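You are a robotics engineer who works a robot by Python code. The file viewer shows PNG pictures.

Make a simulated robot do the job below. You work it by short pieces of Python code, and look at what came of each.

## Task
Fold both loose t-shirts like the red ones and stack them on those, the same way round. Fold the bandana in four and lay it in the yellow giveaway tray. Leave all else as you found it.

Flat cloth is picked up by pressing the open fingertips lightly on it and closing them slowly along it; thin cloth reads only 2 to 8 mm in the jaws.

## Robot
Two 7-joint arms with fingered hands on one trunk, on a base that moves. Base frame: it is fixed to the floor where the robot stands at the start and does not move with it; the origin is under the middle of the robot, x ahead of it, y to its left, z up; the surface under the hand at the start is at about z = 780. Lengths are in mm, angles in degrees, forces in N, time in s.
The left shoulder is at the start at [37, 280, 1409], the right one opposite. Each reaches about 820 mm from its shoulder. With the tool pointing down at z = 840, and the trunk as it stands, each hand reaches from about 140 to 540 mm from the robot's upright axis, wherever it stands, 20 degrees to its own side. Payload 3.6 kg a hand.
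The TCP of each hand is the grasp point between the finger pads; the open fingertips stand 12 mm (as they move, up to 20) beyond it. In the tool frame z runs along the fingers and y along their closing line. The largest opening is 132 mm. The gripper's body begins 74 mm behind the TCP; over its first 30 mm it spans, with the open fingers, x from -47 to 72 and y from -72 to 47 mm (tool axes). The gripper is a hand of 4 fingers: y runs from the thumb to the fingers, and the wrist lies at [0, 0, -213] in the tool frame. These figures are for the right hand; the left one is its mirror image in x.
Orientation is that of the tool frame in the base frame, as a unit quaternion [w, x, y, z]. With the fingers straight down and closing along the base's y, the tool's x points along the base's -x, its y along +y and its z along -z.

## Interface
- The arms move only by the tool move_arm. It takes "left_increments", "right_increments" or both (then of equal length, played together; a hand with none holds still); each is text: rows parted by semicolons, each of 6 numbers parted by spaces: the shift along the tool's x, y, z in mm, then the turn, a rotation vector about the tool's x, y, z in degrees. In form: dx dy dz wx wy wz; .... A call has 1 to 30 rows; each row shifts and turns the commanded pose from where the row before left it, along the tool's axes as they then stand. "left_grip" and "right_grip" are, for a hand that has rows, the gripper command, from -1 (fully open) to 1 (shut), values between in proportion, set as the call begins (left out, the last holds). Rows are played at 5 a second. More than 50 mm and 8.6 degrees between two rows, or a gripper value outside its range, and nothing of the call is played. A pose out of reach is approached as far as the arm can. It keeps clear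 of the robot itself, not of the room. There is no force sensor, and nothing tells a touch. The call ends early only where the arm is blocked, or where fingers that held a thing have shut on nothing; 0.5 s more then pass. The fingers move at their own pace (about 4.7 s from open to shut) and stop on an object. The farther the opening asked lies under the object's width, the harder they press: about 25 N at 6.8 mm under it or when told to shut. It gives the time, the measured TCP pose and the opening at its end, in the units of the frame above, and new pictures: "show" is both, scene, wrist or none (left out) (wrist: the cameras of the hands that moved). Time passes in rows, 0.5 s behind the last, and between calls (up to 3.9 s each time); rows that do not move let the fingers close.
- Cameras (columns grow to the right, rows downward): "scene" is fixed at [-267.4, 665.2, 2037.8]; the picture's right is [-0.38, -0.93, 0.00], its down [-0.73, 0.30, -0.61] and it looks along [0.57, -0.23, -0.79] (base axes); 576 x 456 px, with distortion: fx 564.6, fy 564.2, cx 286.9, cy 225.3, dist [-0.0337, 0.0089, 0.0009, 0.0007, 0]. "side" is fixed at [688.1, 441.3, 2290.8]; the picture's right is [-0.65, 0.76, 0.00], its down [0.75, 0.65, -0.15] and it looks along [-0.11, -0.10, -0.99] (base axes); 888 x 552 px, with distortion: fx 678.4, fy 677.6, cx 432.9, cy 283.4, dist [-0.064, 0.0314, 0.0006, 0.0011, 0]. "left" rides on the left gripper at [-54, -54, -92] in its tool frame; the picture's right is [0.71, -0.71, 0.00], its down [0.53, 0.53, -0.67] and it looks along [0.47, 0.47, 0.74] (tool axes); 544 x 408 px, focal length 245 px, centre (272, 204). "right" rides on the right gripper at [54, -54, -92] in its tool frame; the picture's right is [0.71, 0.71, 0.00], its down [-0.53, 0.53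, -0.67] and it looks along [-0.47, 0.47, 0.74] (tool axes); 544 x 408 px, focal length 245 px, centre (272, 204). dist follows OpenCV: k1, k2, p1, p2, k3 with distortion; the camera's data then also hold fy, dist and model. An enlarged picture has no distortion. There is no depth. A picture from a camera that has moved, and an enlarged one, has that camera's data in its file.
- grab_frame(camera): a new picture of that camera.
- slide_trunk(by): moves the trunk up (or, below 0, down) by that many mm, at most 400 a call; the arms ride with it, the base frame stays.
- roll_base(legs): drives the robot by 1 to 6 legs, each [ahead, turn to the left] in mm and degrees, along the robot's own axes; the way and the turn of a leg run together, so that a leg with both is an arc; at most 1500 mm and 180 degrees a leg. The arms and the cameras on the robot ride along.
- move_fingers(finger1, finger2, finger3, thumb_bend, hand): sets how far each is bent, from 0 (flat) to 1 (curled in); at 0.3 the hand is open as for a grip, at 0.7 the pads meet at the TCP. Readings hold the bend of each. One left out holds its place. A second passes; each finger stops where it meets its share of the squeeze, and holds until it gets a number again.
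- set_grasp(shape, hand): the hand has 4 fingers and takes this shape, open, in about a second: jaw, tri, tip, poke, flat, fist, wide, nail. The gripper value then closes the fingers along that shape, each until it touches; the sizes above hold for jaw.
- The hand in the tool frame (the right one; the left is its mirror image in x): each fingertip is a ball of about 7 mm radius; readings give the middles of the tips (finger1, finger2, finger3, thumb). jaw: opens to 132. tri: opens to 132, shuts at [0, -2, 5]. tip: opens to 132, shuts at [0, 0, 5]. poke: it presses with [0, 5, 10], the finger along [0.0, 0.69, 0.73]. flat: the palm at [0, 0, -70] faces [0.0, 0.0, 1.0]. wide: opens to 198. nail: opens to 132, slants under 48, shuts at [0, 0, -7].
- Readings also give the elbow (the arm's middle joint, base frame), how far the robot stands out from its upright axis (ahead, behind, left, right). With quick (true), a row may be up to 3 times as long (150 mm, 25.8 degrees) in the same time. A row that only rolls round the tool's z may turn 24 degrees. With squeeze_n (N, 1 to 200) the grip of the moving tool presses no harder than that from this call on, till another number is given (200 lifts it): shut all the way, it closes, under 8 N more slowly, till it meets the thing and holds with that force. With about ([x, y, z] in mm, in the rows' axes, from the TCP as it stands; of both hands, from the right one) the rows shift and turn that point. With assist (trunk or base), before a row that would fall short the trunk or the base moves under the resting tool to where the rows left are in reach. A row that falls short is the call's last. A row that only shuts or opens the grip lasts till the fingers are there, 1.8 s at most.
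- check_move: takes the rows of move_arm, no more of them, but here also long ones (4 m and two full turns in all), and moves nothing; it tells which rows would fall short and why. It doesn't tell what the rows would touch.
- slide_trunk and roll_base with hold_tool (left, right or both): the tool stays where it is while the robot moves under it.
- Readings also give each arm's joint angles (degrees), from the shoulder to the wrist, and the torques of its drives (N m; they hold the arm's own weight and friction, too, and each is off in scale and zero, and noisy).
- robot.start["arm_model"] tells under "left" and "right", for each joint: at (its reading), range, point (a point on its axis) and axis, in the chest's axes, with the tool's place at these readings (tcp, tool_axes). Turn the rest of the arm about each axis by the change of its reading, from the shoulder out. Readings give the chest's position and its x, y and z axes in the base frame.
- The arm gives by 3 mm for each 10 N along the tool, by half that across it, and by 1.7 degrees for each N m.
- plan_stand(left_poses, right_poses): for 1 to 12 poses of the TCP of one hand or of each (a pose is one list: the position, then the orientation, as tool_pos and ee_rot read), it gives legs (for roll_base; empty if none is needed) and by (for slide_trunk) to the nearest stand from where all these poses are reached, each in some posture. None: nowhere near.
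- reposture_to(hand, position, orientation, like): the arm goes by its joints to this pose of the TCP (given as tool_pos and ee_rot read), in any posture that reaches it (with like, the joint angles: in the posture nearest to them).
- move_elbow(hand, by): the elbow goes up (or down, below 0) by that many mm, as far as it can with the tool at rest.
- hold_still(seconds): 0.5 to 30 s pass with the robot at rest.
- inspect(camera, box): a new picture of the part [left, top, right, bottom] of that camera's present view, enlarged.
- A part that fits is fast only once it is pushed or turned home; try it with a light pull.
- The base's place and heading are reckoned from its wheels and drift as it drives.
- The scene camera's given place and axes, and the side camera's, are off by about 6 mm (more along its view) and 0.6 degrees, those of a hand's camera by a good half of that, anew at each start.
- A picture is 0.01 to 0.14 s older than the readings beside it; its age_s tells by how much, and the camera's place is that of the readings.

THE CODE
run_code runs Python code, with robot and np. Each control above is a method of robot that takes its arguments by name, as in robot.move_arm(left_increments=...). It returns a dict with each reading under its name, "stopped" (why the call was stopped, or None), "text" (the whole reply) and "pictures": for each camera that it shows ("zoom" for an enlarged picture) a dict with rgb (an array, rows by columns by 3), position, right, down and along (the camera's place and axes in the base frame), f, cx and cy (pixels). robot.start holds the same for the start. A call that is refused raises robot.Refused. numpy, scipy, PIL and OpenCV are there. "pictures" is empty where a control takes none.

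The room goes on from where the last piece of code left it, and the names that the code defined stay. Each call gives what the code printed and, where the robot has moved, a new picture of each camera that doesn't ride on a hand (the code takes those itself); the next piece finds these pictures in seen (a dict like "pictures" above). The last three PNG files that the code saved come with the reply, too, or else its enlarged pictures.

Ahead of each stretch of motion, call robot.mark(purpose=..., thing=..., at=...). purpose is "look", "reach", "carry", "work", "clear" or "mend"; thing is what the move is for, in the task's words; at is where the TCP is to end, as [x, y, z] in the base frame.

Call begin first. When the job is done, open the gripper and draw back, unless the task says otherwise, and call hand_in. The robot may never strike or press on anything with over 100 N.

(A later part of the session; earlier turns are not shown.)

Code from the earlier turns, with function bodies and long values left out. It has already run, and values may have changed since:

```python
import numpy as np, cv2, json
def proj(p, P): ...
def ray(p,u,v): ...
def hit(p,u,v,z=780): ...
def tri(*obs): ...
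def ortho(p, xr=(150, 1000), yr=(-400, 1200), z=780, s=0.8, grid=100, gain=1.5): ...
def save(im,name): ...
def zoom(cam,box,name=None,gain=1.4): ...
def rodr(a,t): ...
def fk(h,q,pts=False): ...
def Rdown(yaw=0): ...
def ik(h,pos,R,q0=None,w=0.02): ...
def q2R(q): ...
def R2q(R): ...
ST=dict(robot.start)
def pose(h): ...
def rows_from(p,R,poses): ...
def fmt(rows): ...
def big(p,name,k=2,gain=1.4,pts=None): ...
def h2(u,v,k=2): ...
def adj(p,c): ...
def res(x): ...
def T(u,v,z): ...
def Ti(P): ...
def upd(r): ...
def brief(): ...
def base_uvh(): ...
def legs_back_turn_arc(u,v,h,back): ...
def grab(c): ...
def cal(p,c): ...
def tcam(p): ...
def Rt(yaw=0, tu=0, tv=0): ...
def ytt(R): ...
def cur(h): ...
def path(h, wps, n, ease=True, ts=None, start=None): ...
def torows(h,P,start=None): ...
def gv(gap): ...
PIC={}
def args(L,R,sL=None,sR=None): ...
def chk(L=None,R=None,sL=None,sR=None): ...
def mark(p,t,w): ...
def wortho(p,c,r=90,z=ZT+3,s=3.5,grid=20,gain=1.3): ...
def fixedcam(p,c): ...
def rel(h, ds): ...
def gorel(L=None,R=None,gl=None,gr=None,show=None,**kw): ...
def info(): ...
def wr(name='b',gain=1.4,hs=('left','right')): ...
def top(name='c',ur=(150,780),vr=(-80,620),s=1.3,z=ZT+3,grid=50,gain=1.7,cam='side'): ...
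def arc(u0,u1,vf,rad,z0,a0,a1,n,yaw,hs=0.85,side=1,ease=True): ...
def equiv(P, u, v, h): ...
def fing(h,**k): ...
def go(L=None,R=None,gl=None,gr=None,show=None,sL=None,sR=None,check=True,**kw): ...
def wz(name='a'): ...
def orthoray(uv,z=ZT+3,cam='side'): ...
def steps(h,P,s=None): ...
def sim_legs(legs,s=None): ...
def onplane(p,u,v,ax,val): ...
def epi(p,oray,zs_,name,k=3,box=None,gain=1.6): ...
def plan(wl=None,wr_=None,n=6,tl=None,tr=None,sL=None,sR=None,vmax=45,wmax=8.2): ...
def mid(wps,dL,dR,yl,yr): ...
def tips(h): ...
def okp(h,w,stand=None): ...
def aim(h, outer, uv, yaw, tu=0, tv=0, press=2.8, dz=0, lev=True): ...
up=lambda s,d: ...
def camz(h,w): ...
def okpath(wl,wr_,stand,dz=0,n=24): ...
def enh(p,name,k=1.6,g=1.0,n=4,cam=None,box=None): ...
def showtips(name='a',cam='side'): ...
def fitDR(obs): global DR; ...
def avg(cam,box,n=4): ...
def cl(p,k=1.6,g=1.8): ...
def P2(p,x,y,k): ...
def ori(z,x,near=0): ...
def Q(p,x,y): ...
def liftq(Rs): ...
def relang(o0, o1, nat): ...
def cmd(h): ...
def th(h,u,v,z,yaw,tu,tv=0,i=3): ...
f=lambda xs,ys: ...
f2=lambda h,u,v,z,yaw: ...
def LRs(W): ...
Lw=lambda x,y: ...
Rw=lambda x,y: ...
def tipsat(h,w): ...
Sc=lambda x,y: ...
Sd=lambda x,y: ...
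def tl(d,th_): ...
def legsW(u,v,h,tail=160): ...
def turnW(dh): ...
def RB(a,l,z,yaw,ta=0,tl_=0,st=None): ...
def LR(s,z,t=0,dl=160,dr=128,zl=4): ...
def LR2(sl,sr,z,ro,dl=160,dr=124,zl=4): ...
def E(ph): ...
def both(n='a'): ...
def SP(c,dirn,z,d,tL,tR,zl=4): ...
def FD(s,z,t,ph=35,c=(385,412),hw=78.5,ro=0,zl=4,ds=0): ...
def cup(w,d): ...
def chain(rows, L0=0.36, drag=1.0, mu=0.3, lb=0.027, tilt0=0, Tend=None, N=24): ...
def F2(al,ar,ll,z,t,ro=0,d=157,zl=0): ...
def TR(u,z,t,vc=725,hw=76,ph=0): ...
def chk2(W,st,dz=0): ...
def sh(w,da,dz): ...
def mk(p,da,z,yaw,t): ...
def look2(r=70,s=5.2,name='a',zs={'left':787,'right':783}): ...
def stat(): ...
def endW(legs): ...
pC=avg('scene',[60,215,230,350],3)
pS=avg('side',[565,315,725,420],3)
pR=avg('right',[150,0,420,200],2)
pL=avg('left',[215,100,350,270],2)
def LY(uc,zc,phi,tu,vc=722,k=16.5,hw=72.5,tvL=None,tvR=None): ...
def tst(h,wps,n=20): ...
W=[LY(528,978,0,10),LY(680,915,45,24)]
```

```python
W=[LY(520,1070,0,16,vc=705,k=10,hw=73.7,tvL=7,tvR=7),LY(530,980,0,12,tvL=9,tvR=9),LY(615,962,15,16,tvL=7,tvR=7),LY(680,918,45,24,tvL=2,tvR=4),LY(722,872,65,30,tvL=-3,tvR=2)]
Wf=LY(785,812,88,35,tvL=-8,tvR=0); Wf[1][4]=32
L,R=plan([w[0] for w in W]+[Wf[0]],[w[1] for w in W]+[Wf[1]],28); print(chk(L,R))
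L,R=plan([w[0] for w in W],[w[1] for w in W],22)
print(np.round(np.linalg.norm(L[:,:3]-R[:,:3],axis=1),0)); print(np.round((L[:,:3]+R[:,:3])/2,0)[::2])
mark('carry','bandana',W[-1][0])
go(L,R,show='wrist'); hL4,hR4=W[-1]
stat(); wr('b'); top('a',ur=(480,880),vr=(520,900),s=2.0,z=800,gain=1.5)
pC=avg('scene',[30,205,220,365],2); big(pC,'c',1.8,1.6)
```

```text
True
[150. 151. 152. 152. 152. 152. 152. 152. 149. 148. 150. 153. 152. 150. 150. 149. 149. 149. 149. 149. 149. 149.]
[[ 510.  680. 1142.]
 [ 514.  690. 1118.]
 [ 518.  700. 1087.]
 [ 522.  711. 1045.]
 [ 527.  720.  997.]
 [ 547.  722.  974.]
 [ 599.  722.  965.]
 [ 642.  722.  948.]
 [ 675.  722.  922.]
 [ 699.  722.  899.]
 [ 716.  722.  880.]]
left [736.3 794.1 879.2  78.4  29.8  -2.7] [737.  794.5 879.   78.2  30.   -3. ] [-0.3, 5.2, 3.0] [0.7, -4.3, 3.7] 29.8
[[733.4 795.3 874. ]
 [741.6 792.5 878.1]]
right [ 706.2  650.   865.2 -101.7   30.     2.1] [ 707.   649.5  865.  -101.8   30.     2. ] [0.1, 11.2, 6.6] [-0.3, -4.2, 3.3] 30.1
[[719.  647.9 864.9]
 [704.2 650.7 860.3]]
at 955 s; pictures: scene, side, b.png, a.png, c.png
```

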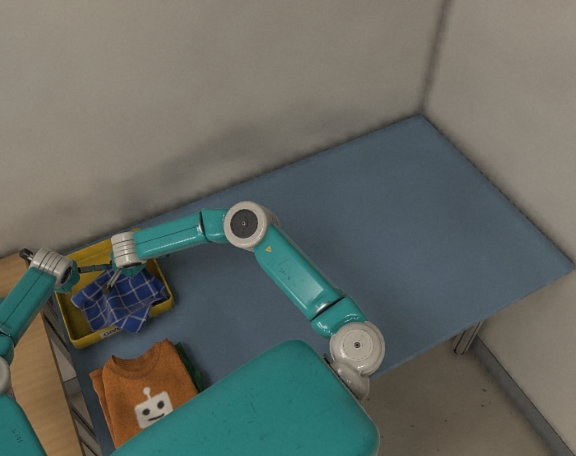

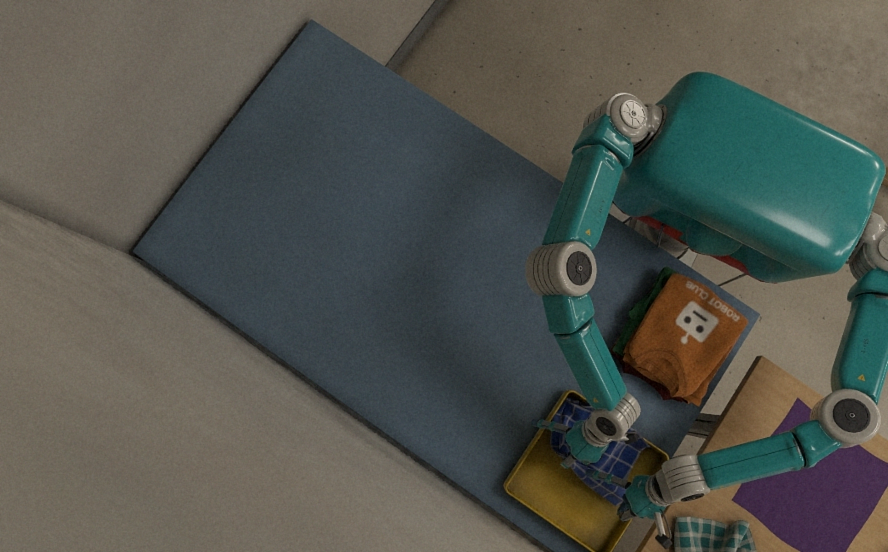

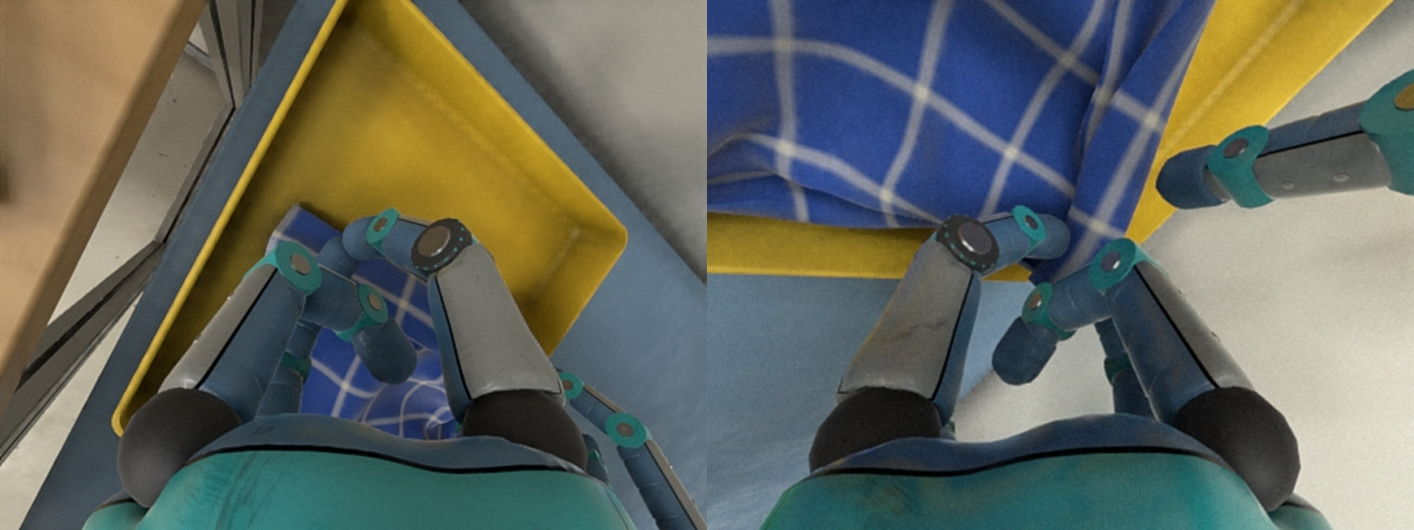

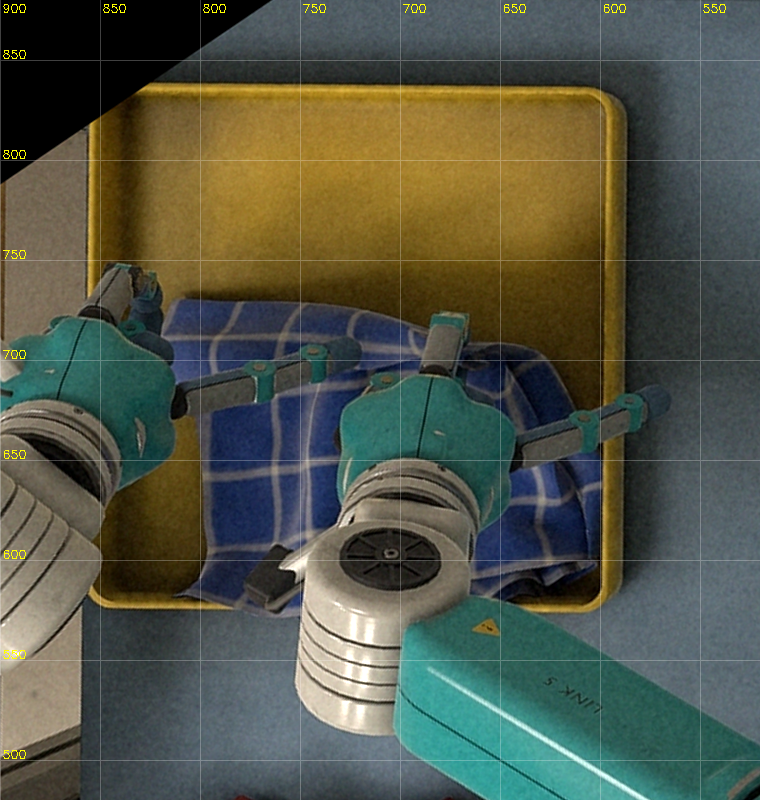

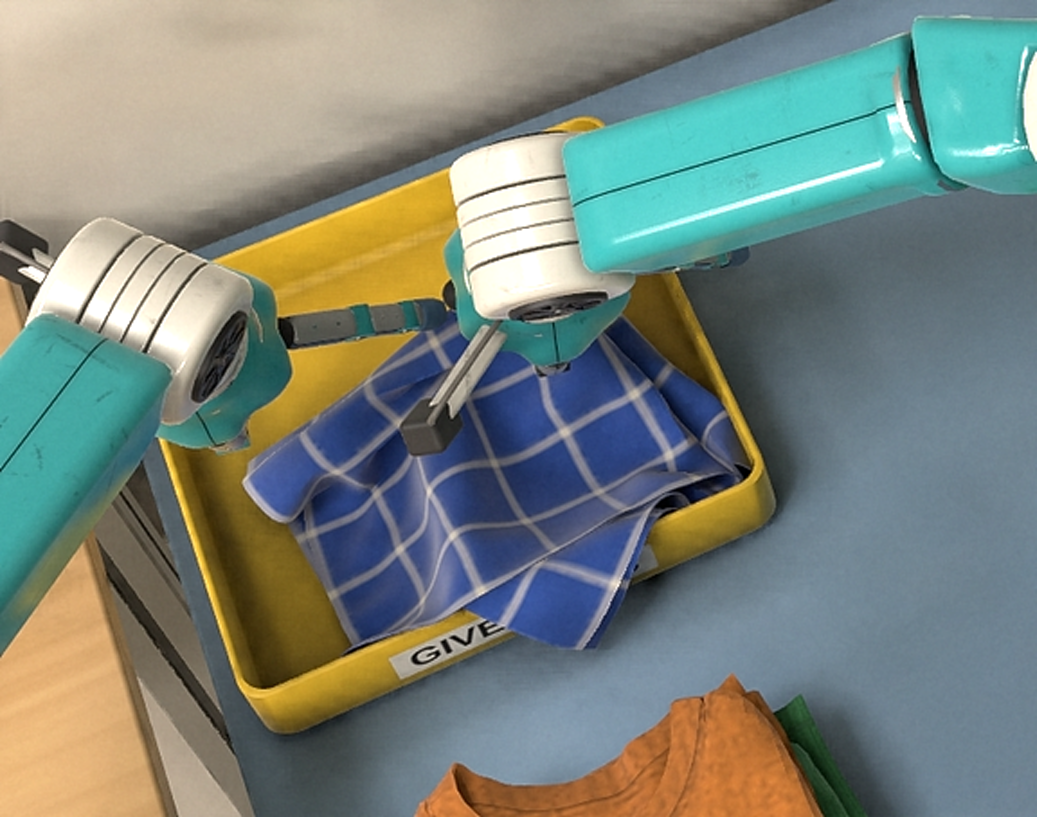

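```python
pC=avg('scene',[62,262,178,345],3); big(pC,'a',2.0,1.7)
pS=avg('side',[535,385,675,525],3); big(pS,'b',1.6,1.9)
pL=avg('left',[170,130,390,350],2); pR=avg('right',[0,0,400,260],2); save(np.hstack([big(pL,None,1.4,1.6),big(pR,None,1.4,1.6)]),'c')
```

```text
at 955 s; pictures: a.png, b.png, c.png
```

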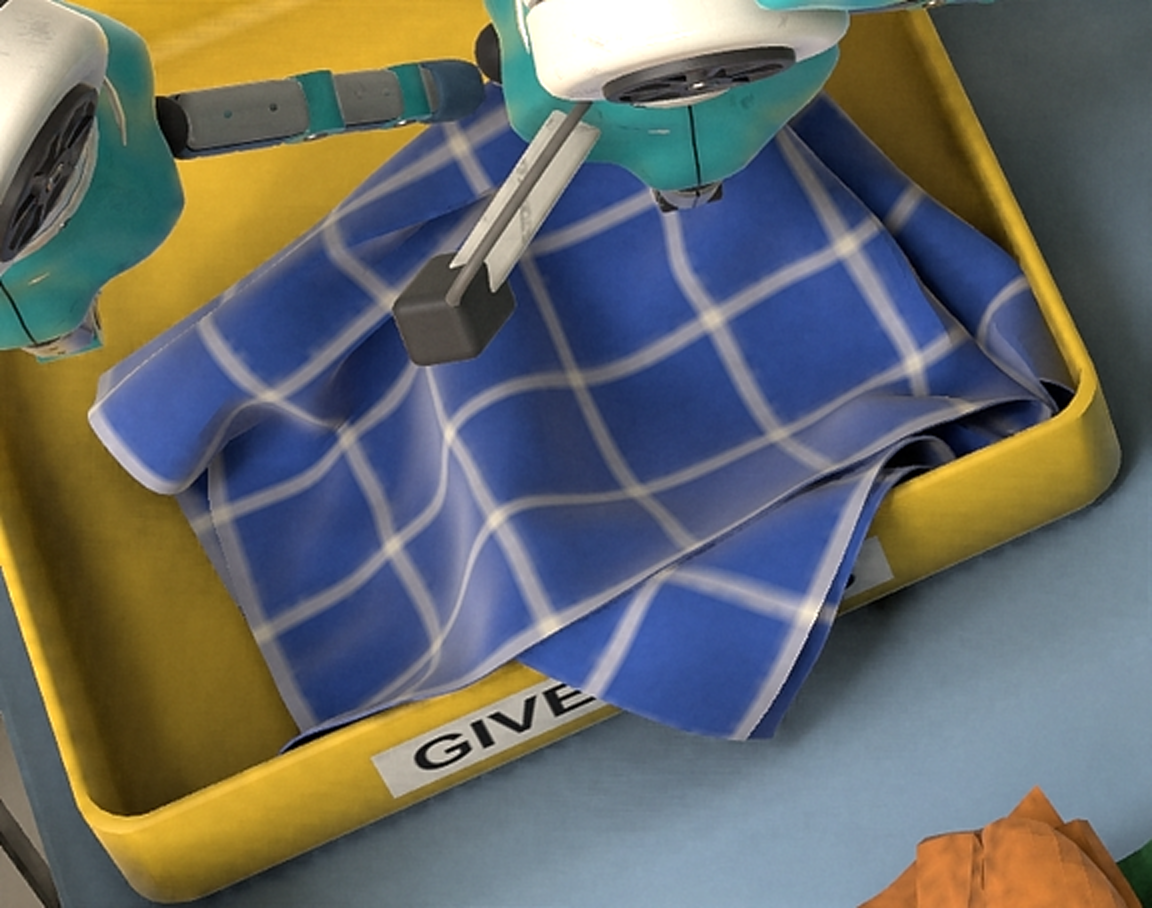

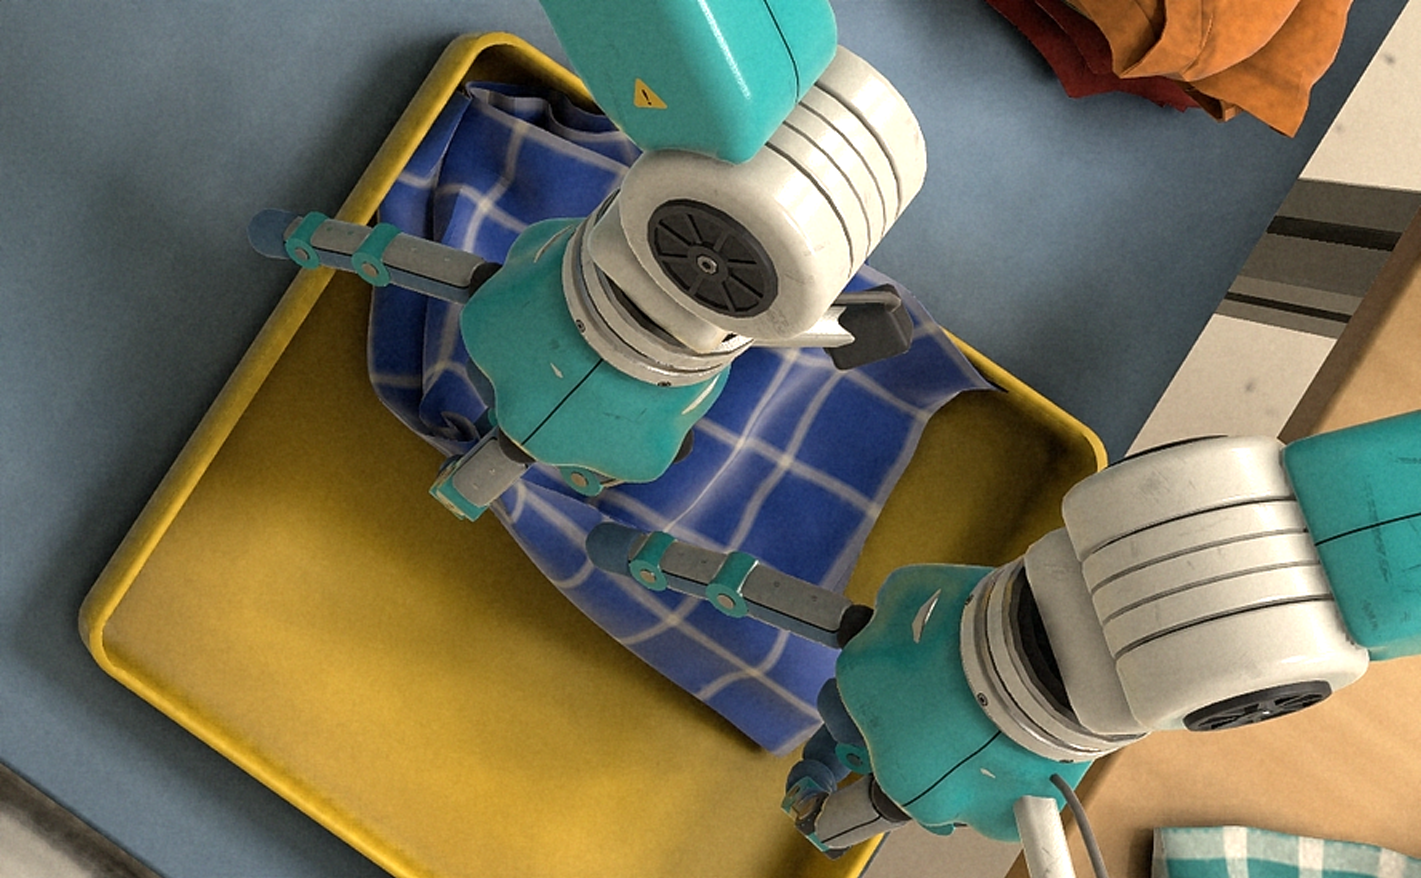

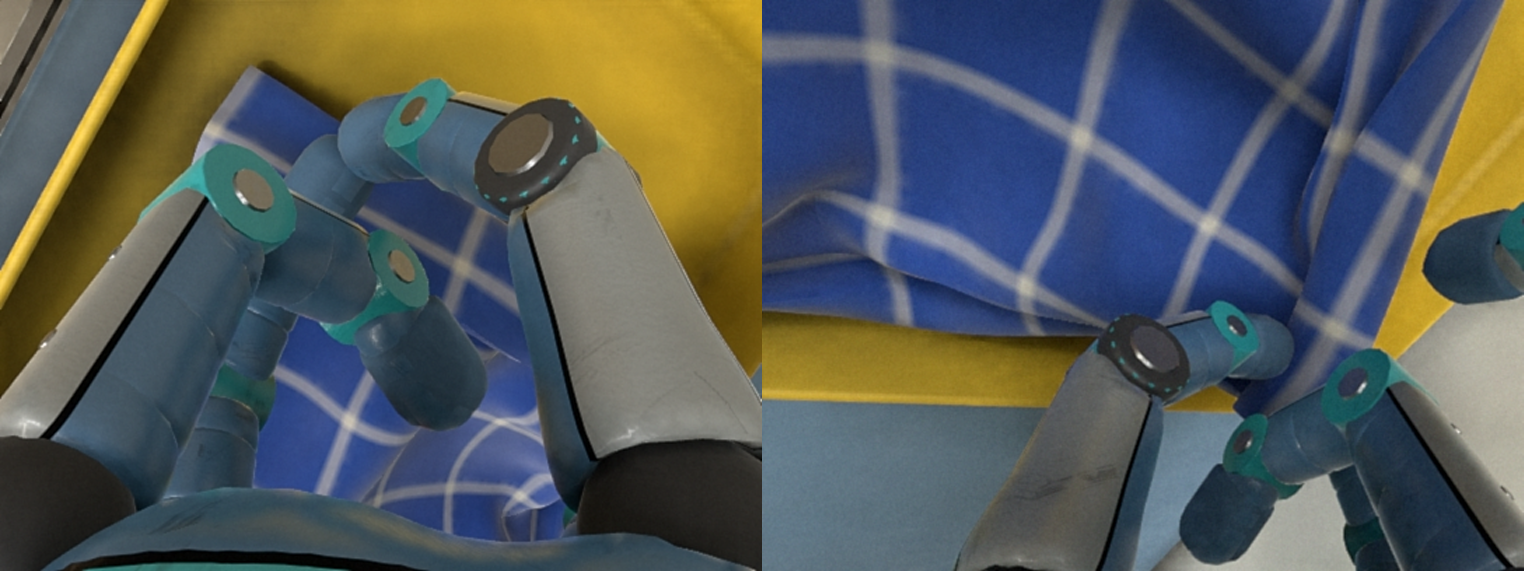

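```python
pC2=avg('scene',[108,292,176,340],4); big(pC2,'a',2.2,1.7)
for z in(800,815,830): print(z,hit(pC,745/2,740/2,z).round(0),hit(pC,810/2,615/2,z).round(0),hit(pC,660/2,575/2,z).round(0),hit(pC,900/2,455/2,z).round(0),hit(pC,1045/2,405/2,z).round(0))
pS=avg('side',[555,388,625,440],4); big(pS,'b',1.6,2.2)
p=grab('left'); q=grab('right'); save(np.hstack([np.clip(cv2.resize(x['rgb'],None,fx=1.4,fy=1.4,interpolation=cv2.INTER_CUBIC)*1.5,0,255).astype(np.uint8) for x in(p,q)]),'c')
```

```text
800 [543. 709. 800.] [568. 684. 800.] [597. 713. 800.] [601. 648. 800.] [597. 610. 800.]
815 [534. 709. 815.] [559. 684. 815.] [587. 713. 815.] [591. 649. 815.] [588. 611. 815.]
830 [525. 709. 830.] [550. 684. 830.] [578. 712. 830.] [582. 649. 830.] [578. 612. 830.]
at 955 s; pictures: a.png, b.png, c.png
```

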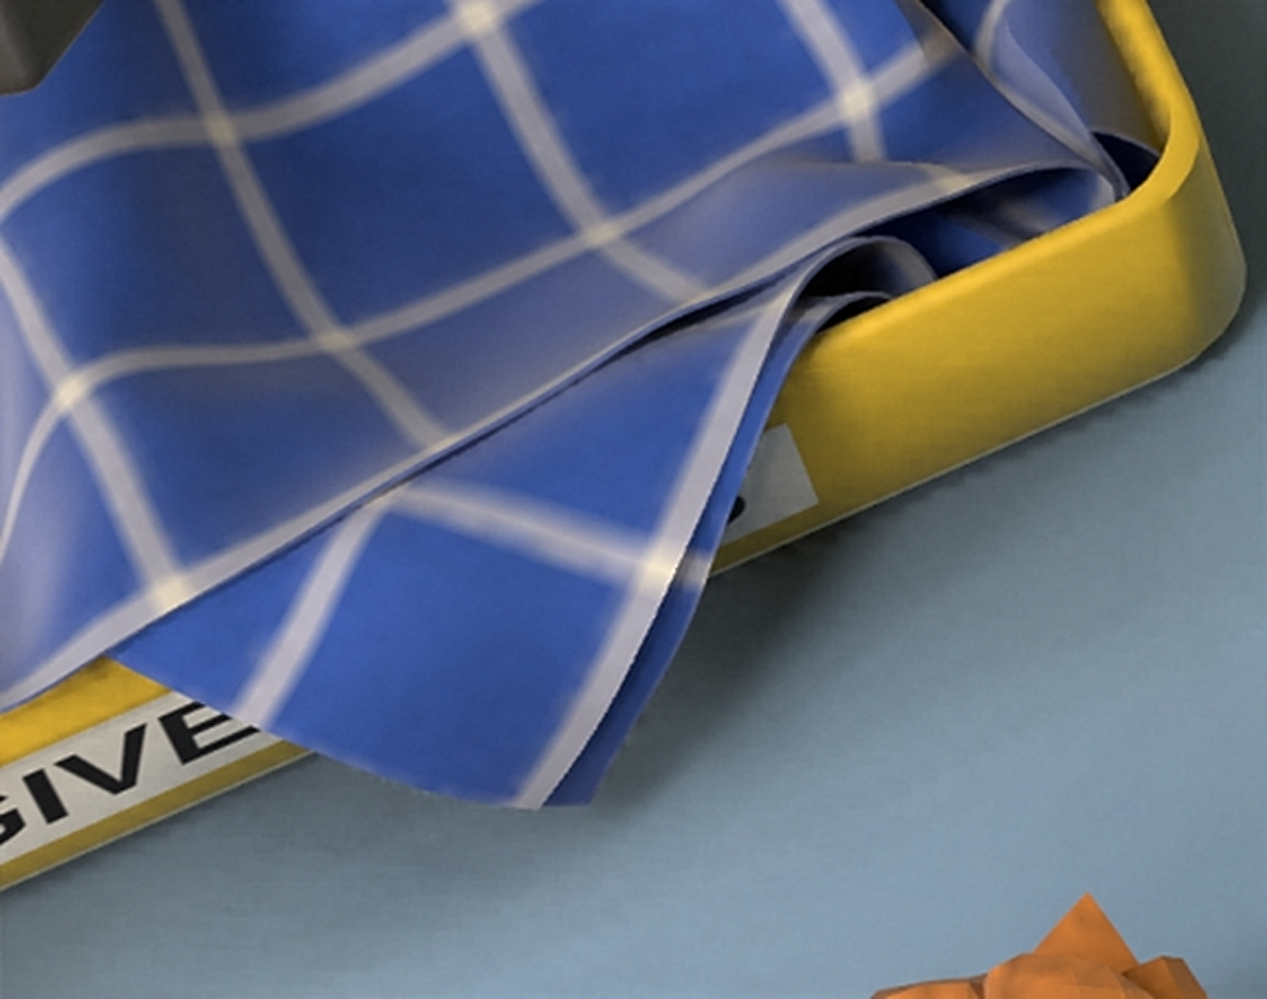

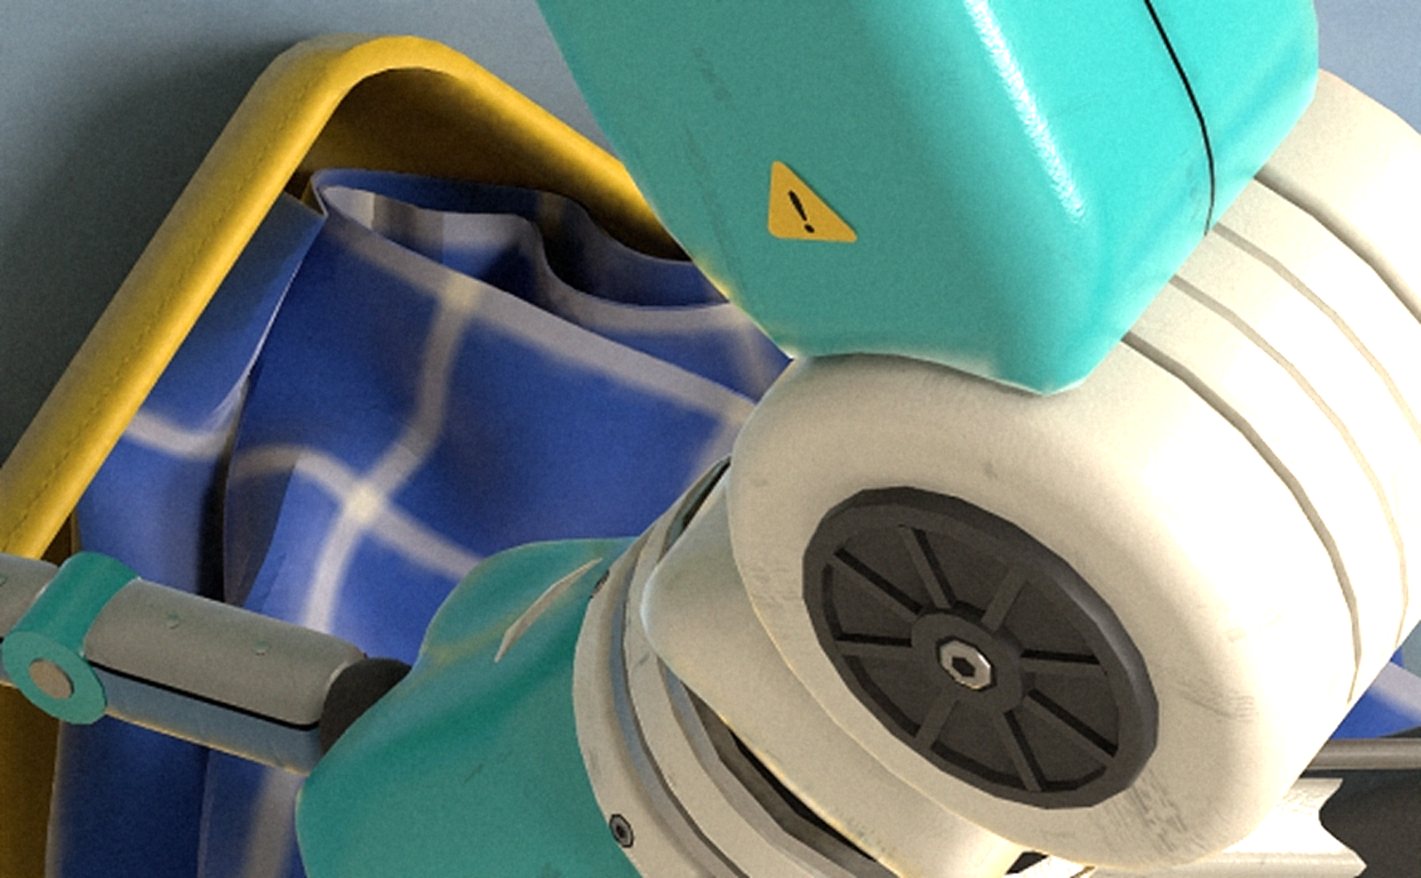

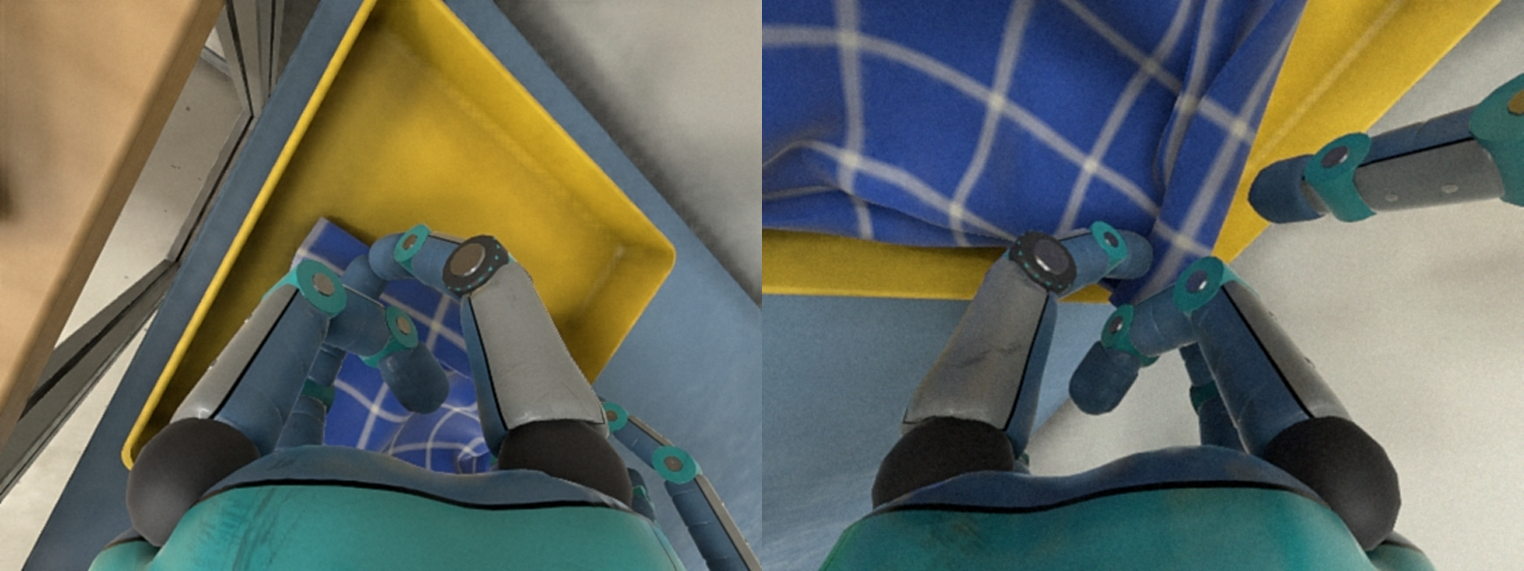

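```python
def PZ(u,v,z,yaw,t,az): return [u,v,z,yaw,t*np.cos(np.radians(az)),t*np.sin(np.radians(az))]
def tst2(wl,wr_,n=30):
    L=None if wl is None else path('left',wl,n); R=None if wr_ is None else path('right',wr_,n)
    t_=robot.check_move(**args(L,R))['text']
    return 'ok' if 'fall short' not in t_ else [l[:5]+l[l.find('short:')+6:][:130] for l in t_.split('\n') if 'fall short' in l]
Lw=PZ(680,835,905,125,25,-40)
for t_ in(34,38,42):
    print('H1',t_,tst2([Lw],[PZ(745,742,808,-60,t_,32)]))
for yaw in(-135,-150,45,30):
    for t_ in(5,15):
        print('H2',yaw,t_,tst2([Lw,PZ(745,745,797,135,30,-45)],[PZ(660,640,880,(yaw-100)/2,t_,45),PZ(655,662,795,yaw,t_,45)]))
print(ST["right joints allow a turn about the tool's z of"], robot.check_move(right_increments='0 0 -1 0 0 0',left_increments='0 0 -1 0 0 0')['text'])
```

```text
H1 34 ok
H1 38 ok
H1 42 ok
H2 -135 5 ok
H2 -135 15 ok
H2 -150 5 ok
H2 -150 15 ok
H2 45 5 ok
H2 45 15 ok
H2 30 5 ok
H2 30 15 ok
[80.0, -260.0] every row is in reach
left fingertips at the last pose, as now bent (base frame): [[635.0, 845.0, 913.0], [654.0, 862.0, 875.0], [641.0, 764.0, 885.0], [662.0, 861.0, 880.0]]
right fingertips at the last pose, as now bent (base frame): [[620.0, 694.0, 898.0], [653.0, 713.0, 867.0], [628.0, 617.0, 863.0], [639.0, 715.0, 862.0]]
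at 955 s; pictures: scene, side
```

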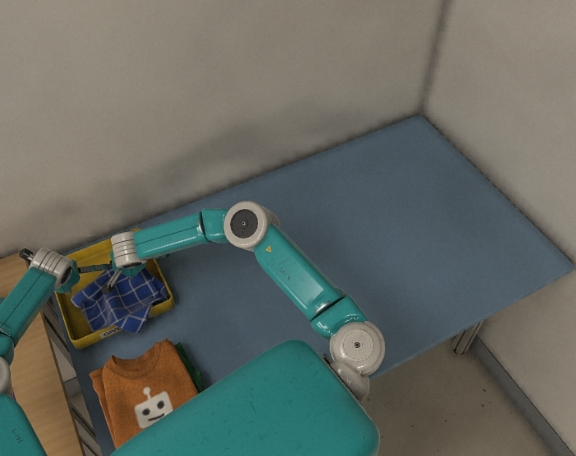

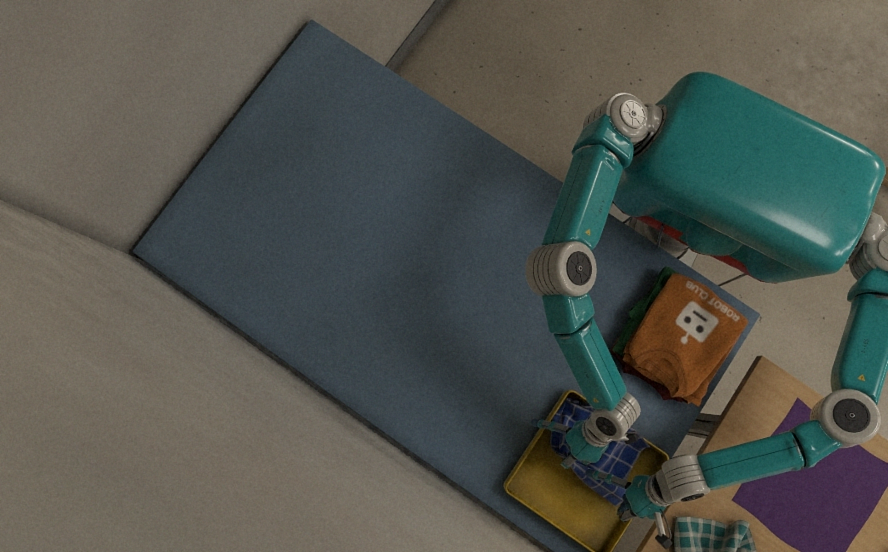

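```python
C1=PZ(748,742,812,-62,37,32)
Lw=PZ(680,838,915,125,25,-40)
mark('mend','bandana',C1)
L,R=plan([[715,820,905,100,27,-10],Lw],[PZ(755,680,852,-88,34,18),C1],12,tl=[.35,1],tr=[.5,1],sL=hL4,sR=hR4); go(L,R,sL=hL4,sR=hR4,show='wrist'); hL4,hR4=Lw,C1
stat(); wr('b'); top('a',ur=(520,880),vr=(540,900),s=2.2,z=800,gain=1.6)
pC=avg('scene',[40,220,190,355],2); big(pC,'c',1.9,1.6)
```

```text
left [679.2 838.  915.2 124.7  19.1 -15.9] [680.  838.  915.  125.   19.2 -16.1] [-0.3, 5.2, 3.0] [0.7, -4.3, 3.7] 29.8
[[675.9 834.4 911.8]
 [684.2 839.  912.6]]
right [748.1 742.3 812.9 -62.2  31.4  19.7] [748.  742.  812.  -62.   31.4  19.6] [0.1, 11.2, 6.6] [0.4, -4.1, 2.0] 30.1
[[759.4 748.5 814.4]
 [746.  741.8 808.9]]
at 959 s; pictures: scene, side, b.png, a.png, c.png
```

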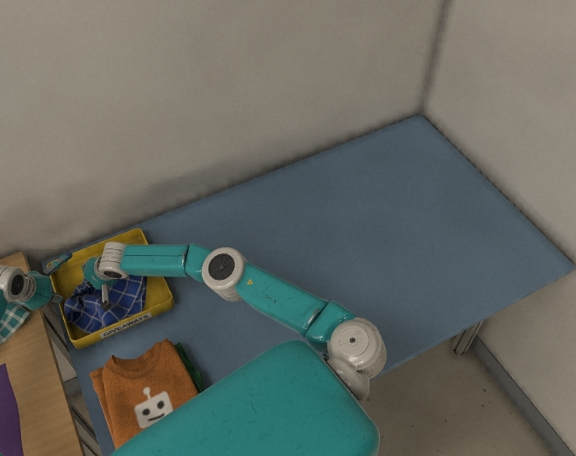

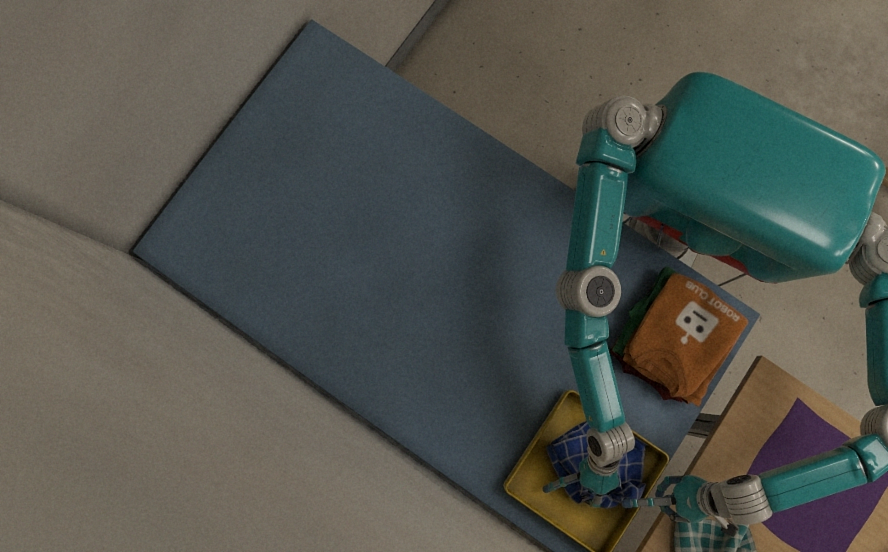

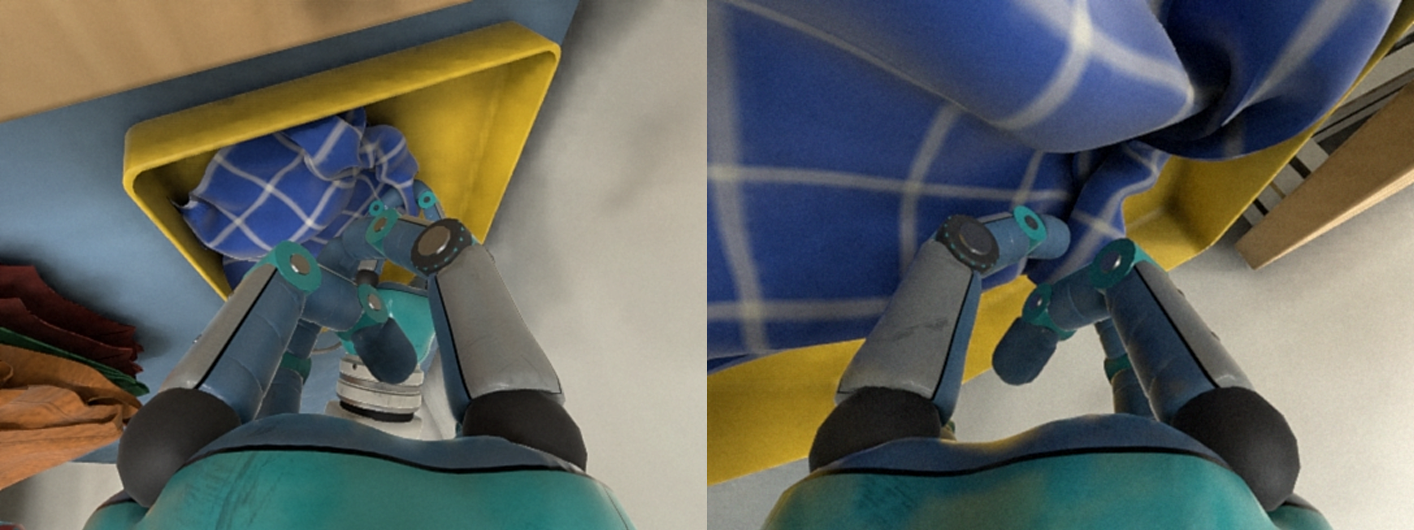

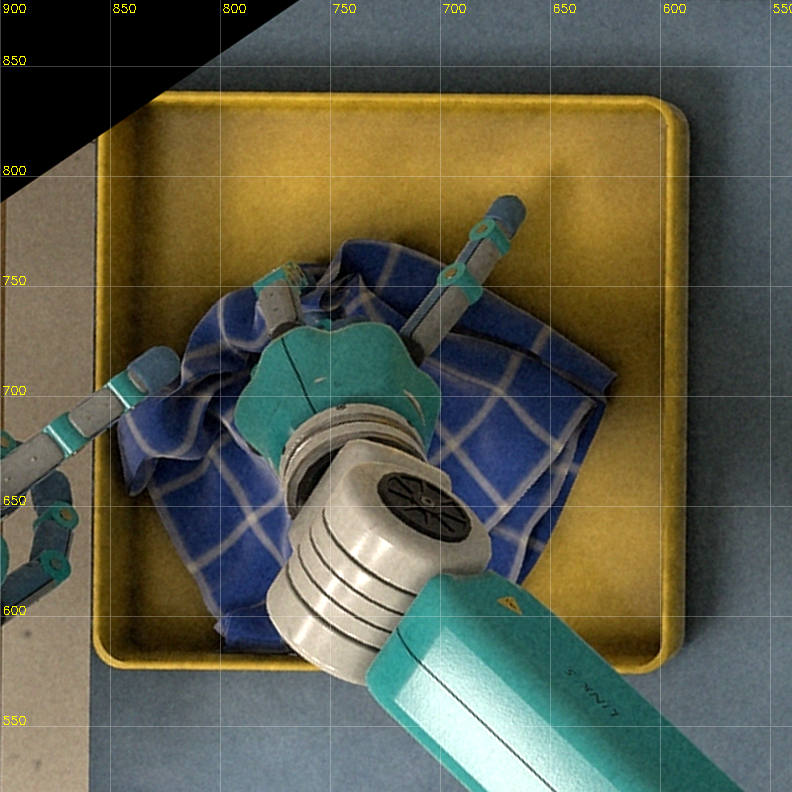

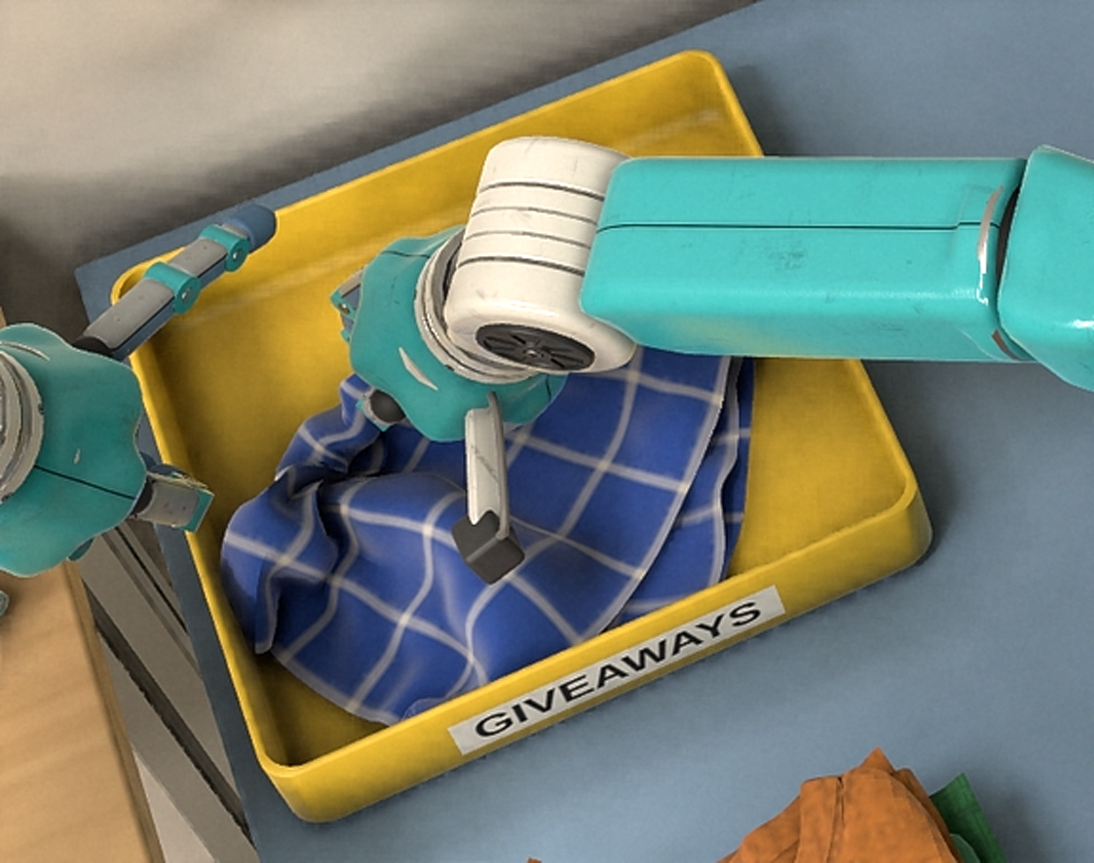

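```python
fing('left',finger2=0.56,thumb_bend=0.56)
fing('right',finger2=0.52,thumb_bend=0.64)
Rw=PZ(690,625,915,-116,22,58); Lp=PZ(728,765,868,150,30,-26)
mark('mend','bandana',Rw)
L,R=plan([Lw,Lp],[PZ(738,734,850,-66,35,34),Rw],12,tl=[.35,1],tr=[.3,1],sL=hL4,sR=hR4); go(L,R,sL=hL4,sR=hR4,show='wrist'); hL4,hR4=Lp,Rw
fing('right',finger2=0.56,thumb_bend=0.64,finger3=1.0)
PIC['left']=grab('left');PIC['right']=grab('right')
stat(); wr('b'); top('a',ur=(520,880),vr=(540,900),s=2.2,z=795,gain=1.6)
pC=avg('scene',[40,220,190,355],2); big(pC,'c',1.9,1.6)
```

```text
left [1.0, 0.57, 0.0, 0.56] [[17.6, -0.7, -38.9], [-0.4, 29.4, 5.4], [97.5, 0.2, -11.7], [0.1, -27.5, 3.8]]
right [1.0, 0.53, 0.01, 0.65] [[-17.0, 0.0, -37.5], [0.7, 35.1, 4.8], [-98.3, -0.5, -10.5], [-0.3, -13.3, 2.0]]
right [1.0, 0.56, 0.41, 0.64] [[-17.0, 0.0, -37.5], [-0.2, 29.4, 5.8], [-52.5, 0.1, 9.9], [0.4, -15.5, 4.6]]
left [727.2 764.9 868.3 149.9  27.  -13.2] [728.  765.  868.  150.   27.  -13.2] [-0.4, 30.4, 5.5] [0.2, -29.0, 5.7] 40.2
[[714.4 737.4 862.2]
 [744.2 788.8 864.5]]
right [ 690.5  625.6  916.2 -116.1   11.9   18.7] [ 690.   625.   915.  -116.    11.7   18.7] [-0.2, 29.4, 5.8] [0.4, -15.5, 4.6] 35.0
[[717.8 614.1 912. ]
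 [677.7 634.3 911.4]]
at 966 s; pictures: scene, side, b.png, a.png, c.png
```

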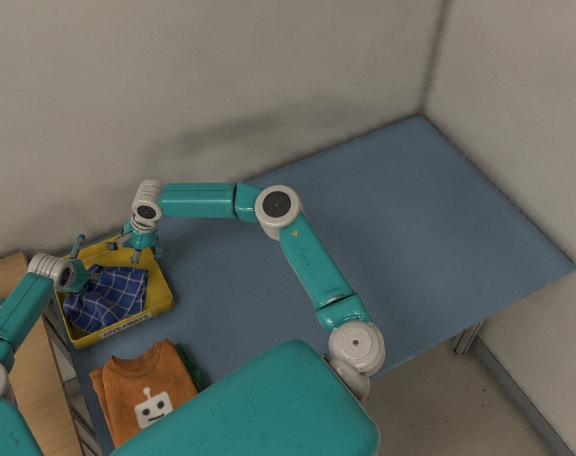

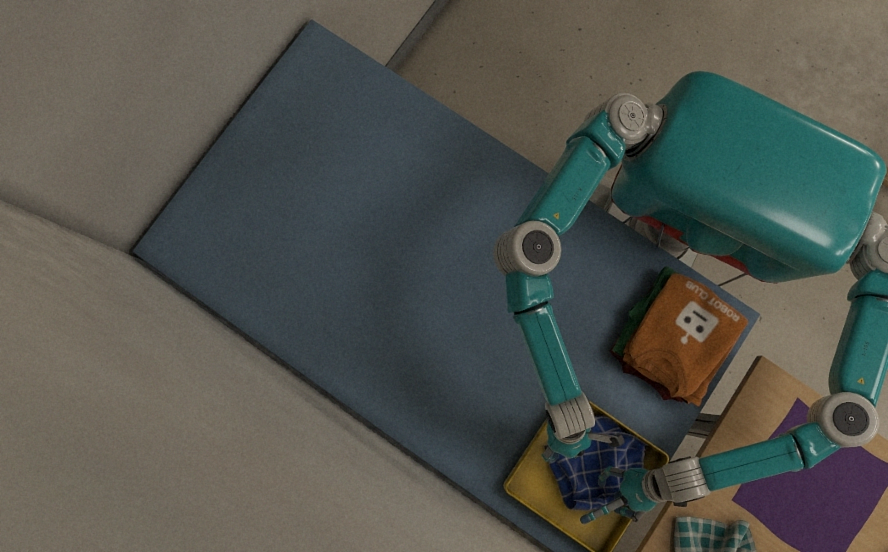

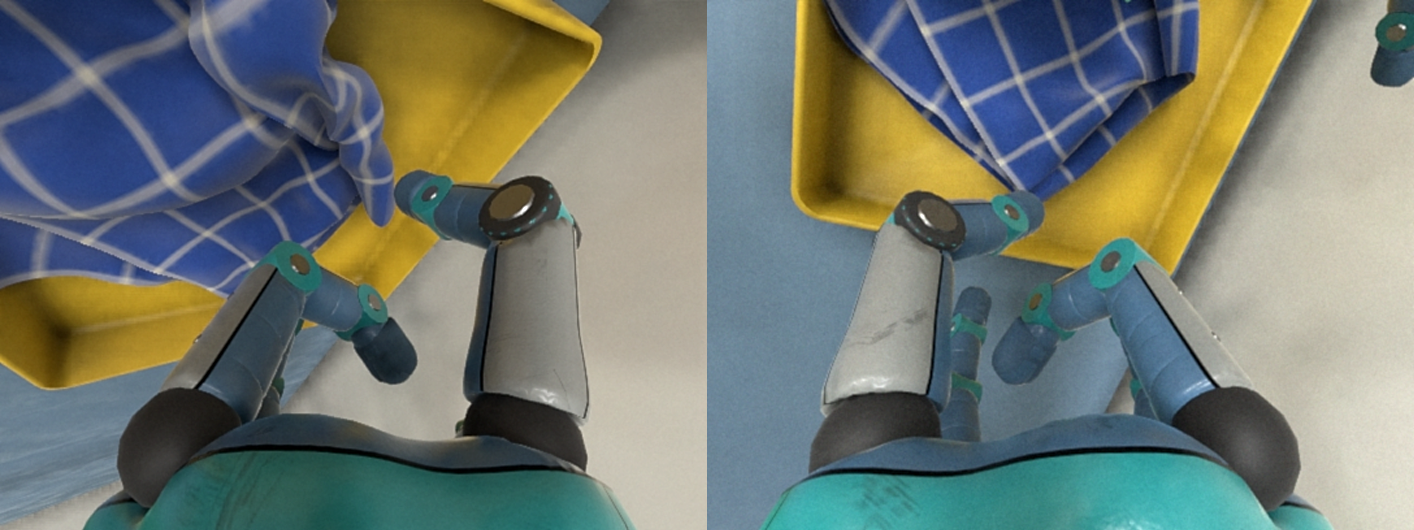

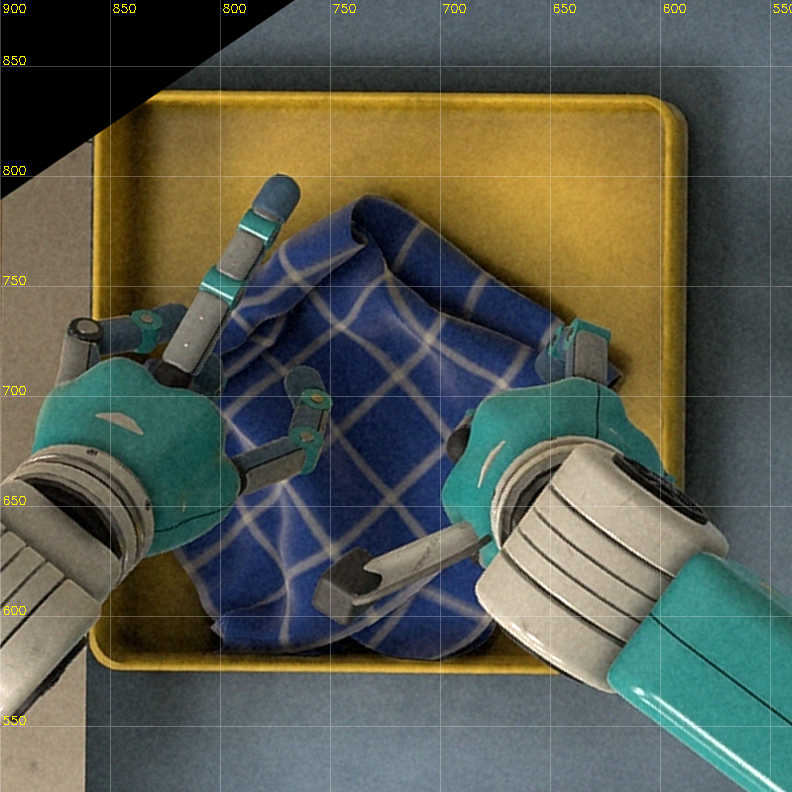

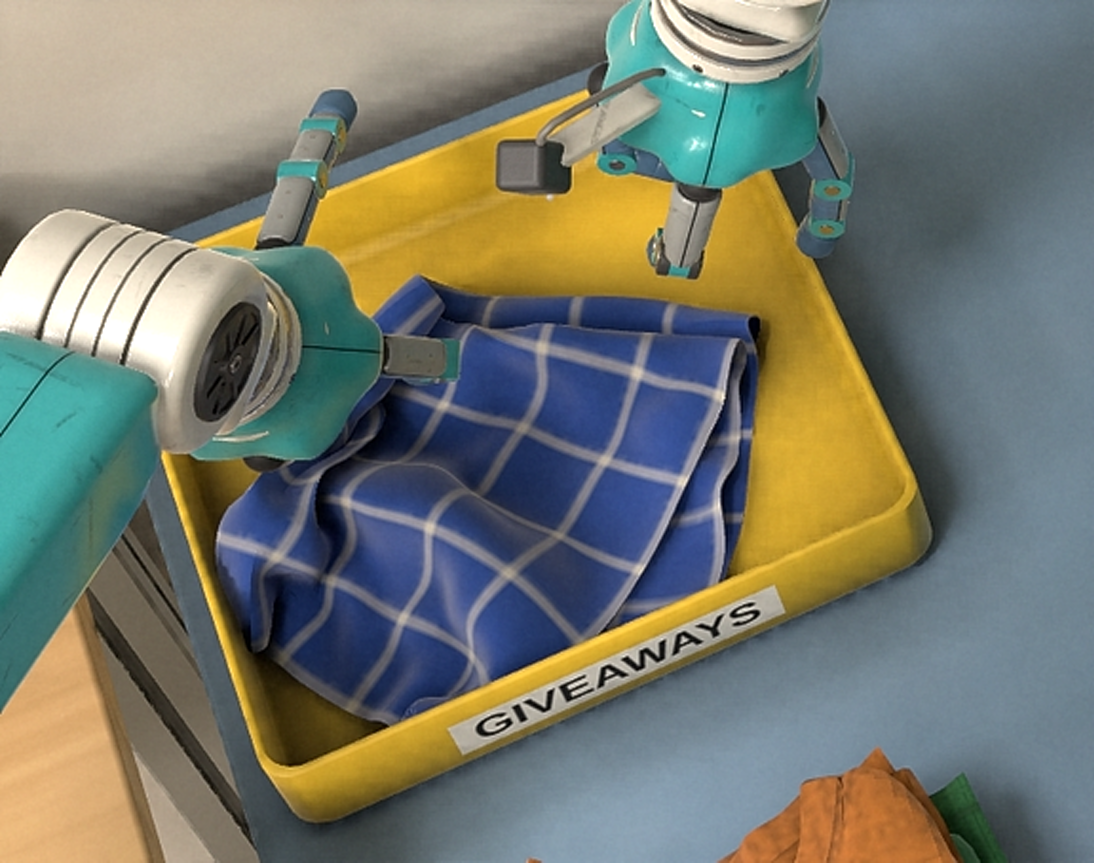

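```python
pS=avg('side',[545,440,635,520],4); big(pS,'a',1.6,1.9)
pR=avg('right',[210,0,400,170],3); pL=avg('left',[190,30,340,220],3); save(np.hstack([big(pL,None,1.4,1.6),big(pR,None,1.4,1.6)]),'b')
pC=avg('scene',[80,250,160,305],4); big(pC,'c',2.0,1.6)
```

```text
at 966 s; pictures: a.png, b.png, c.png
```

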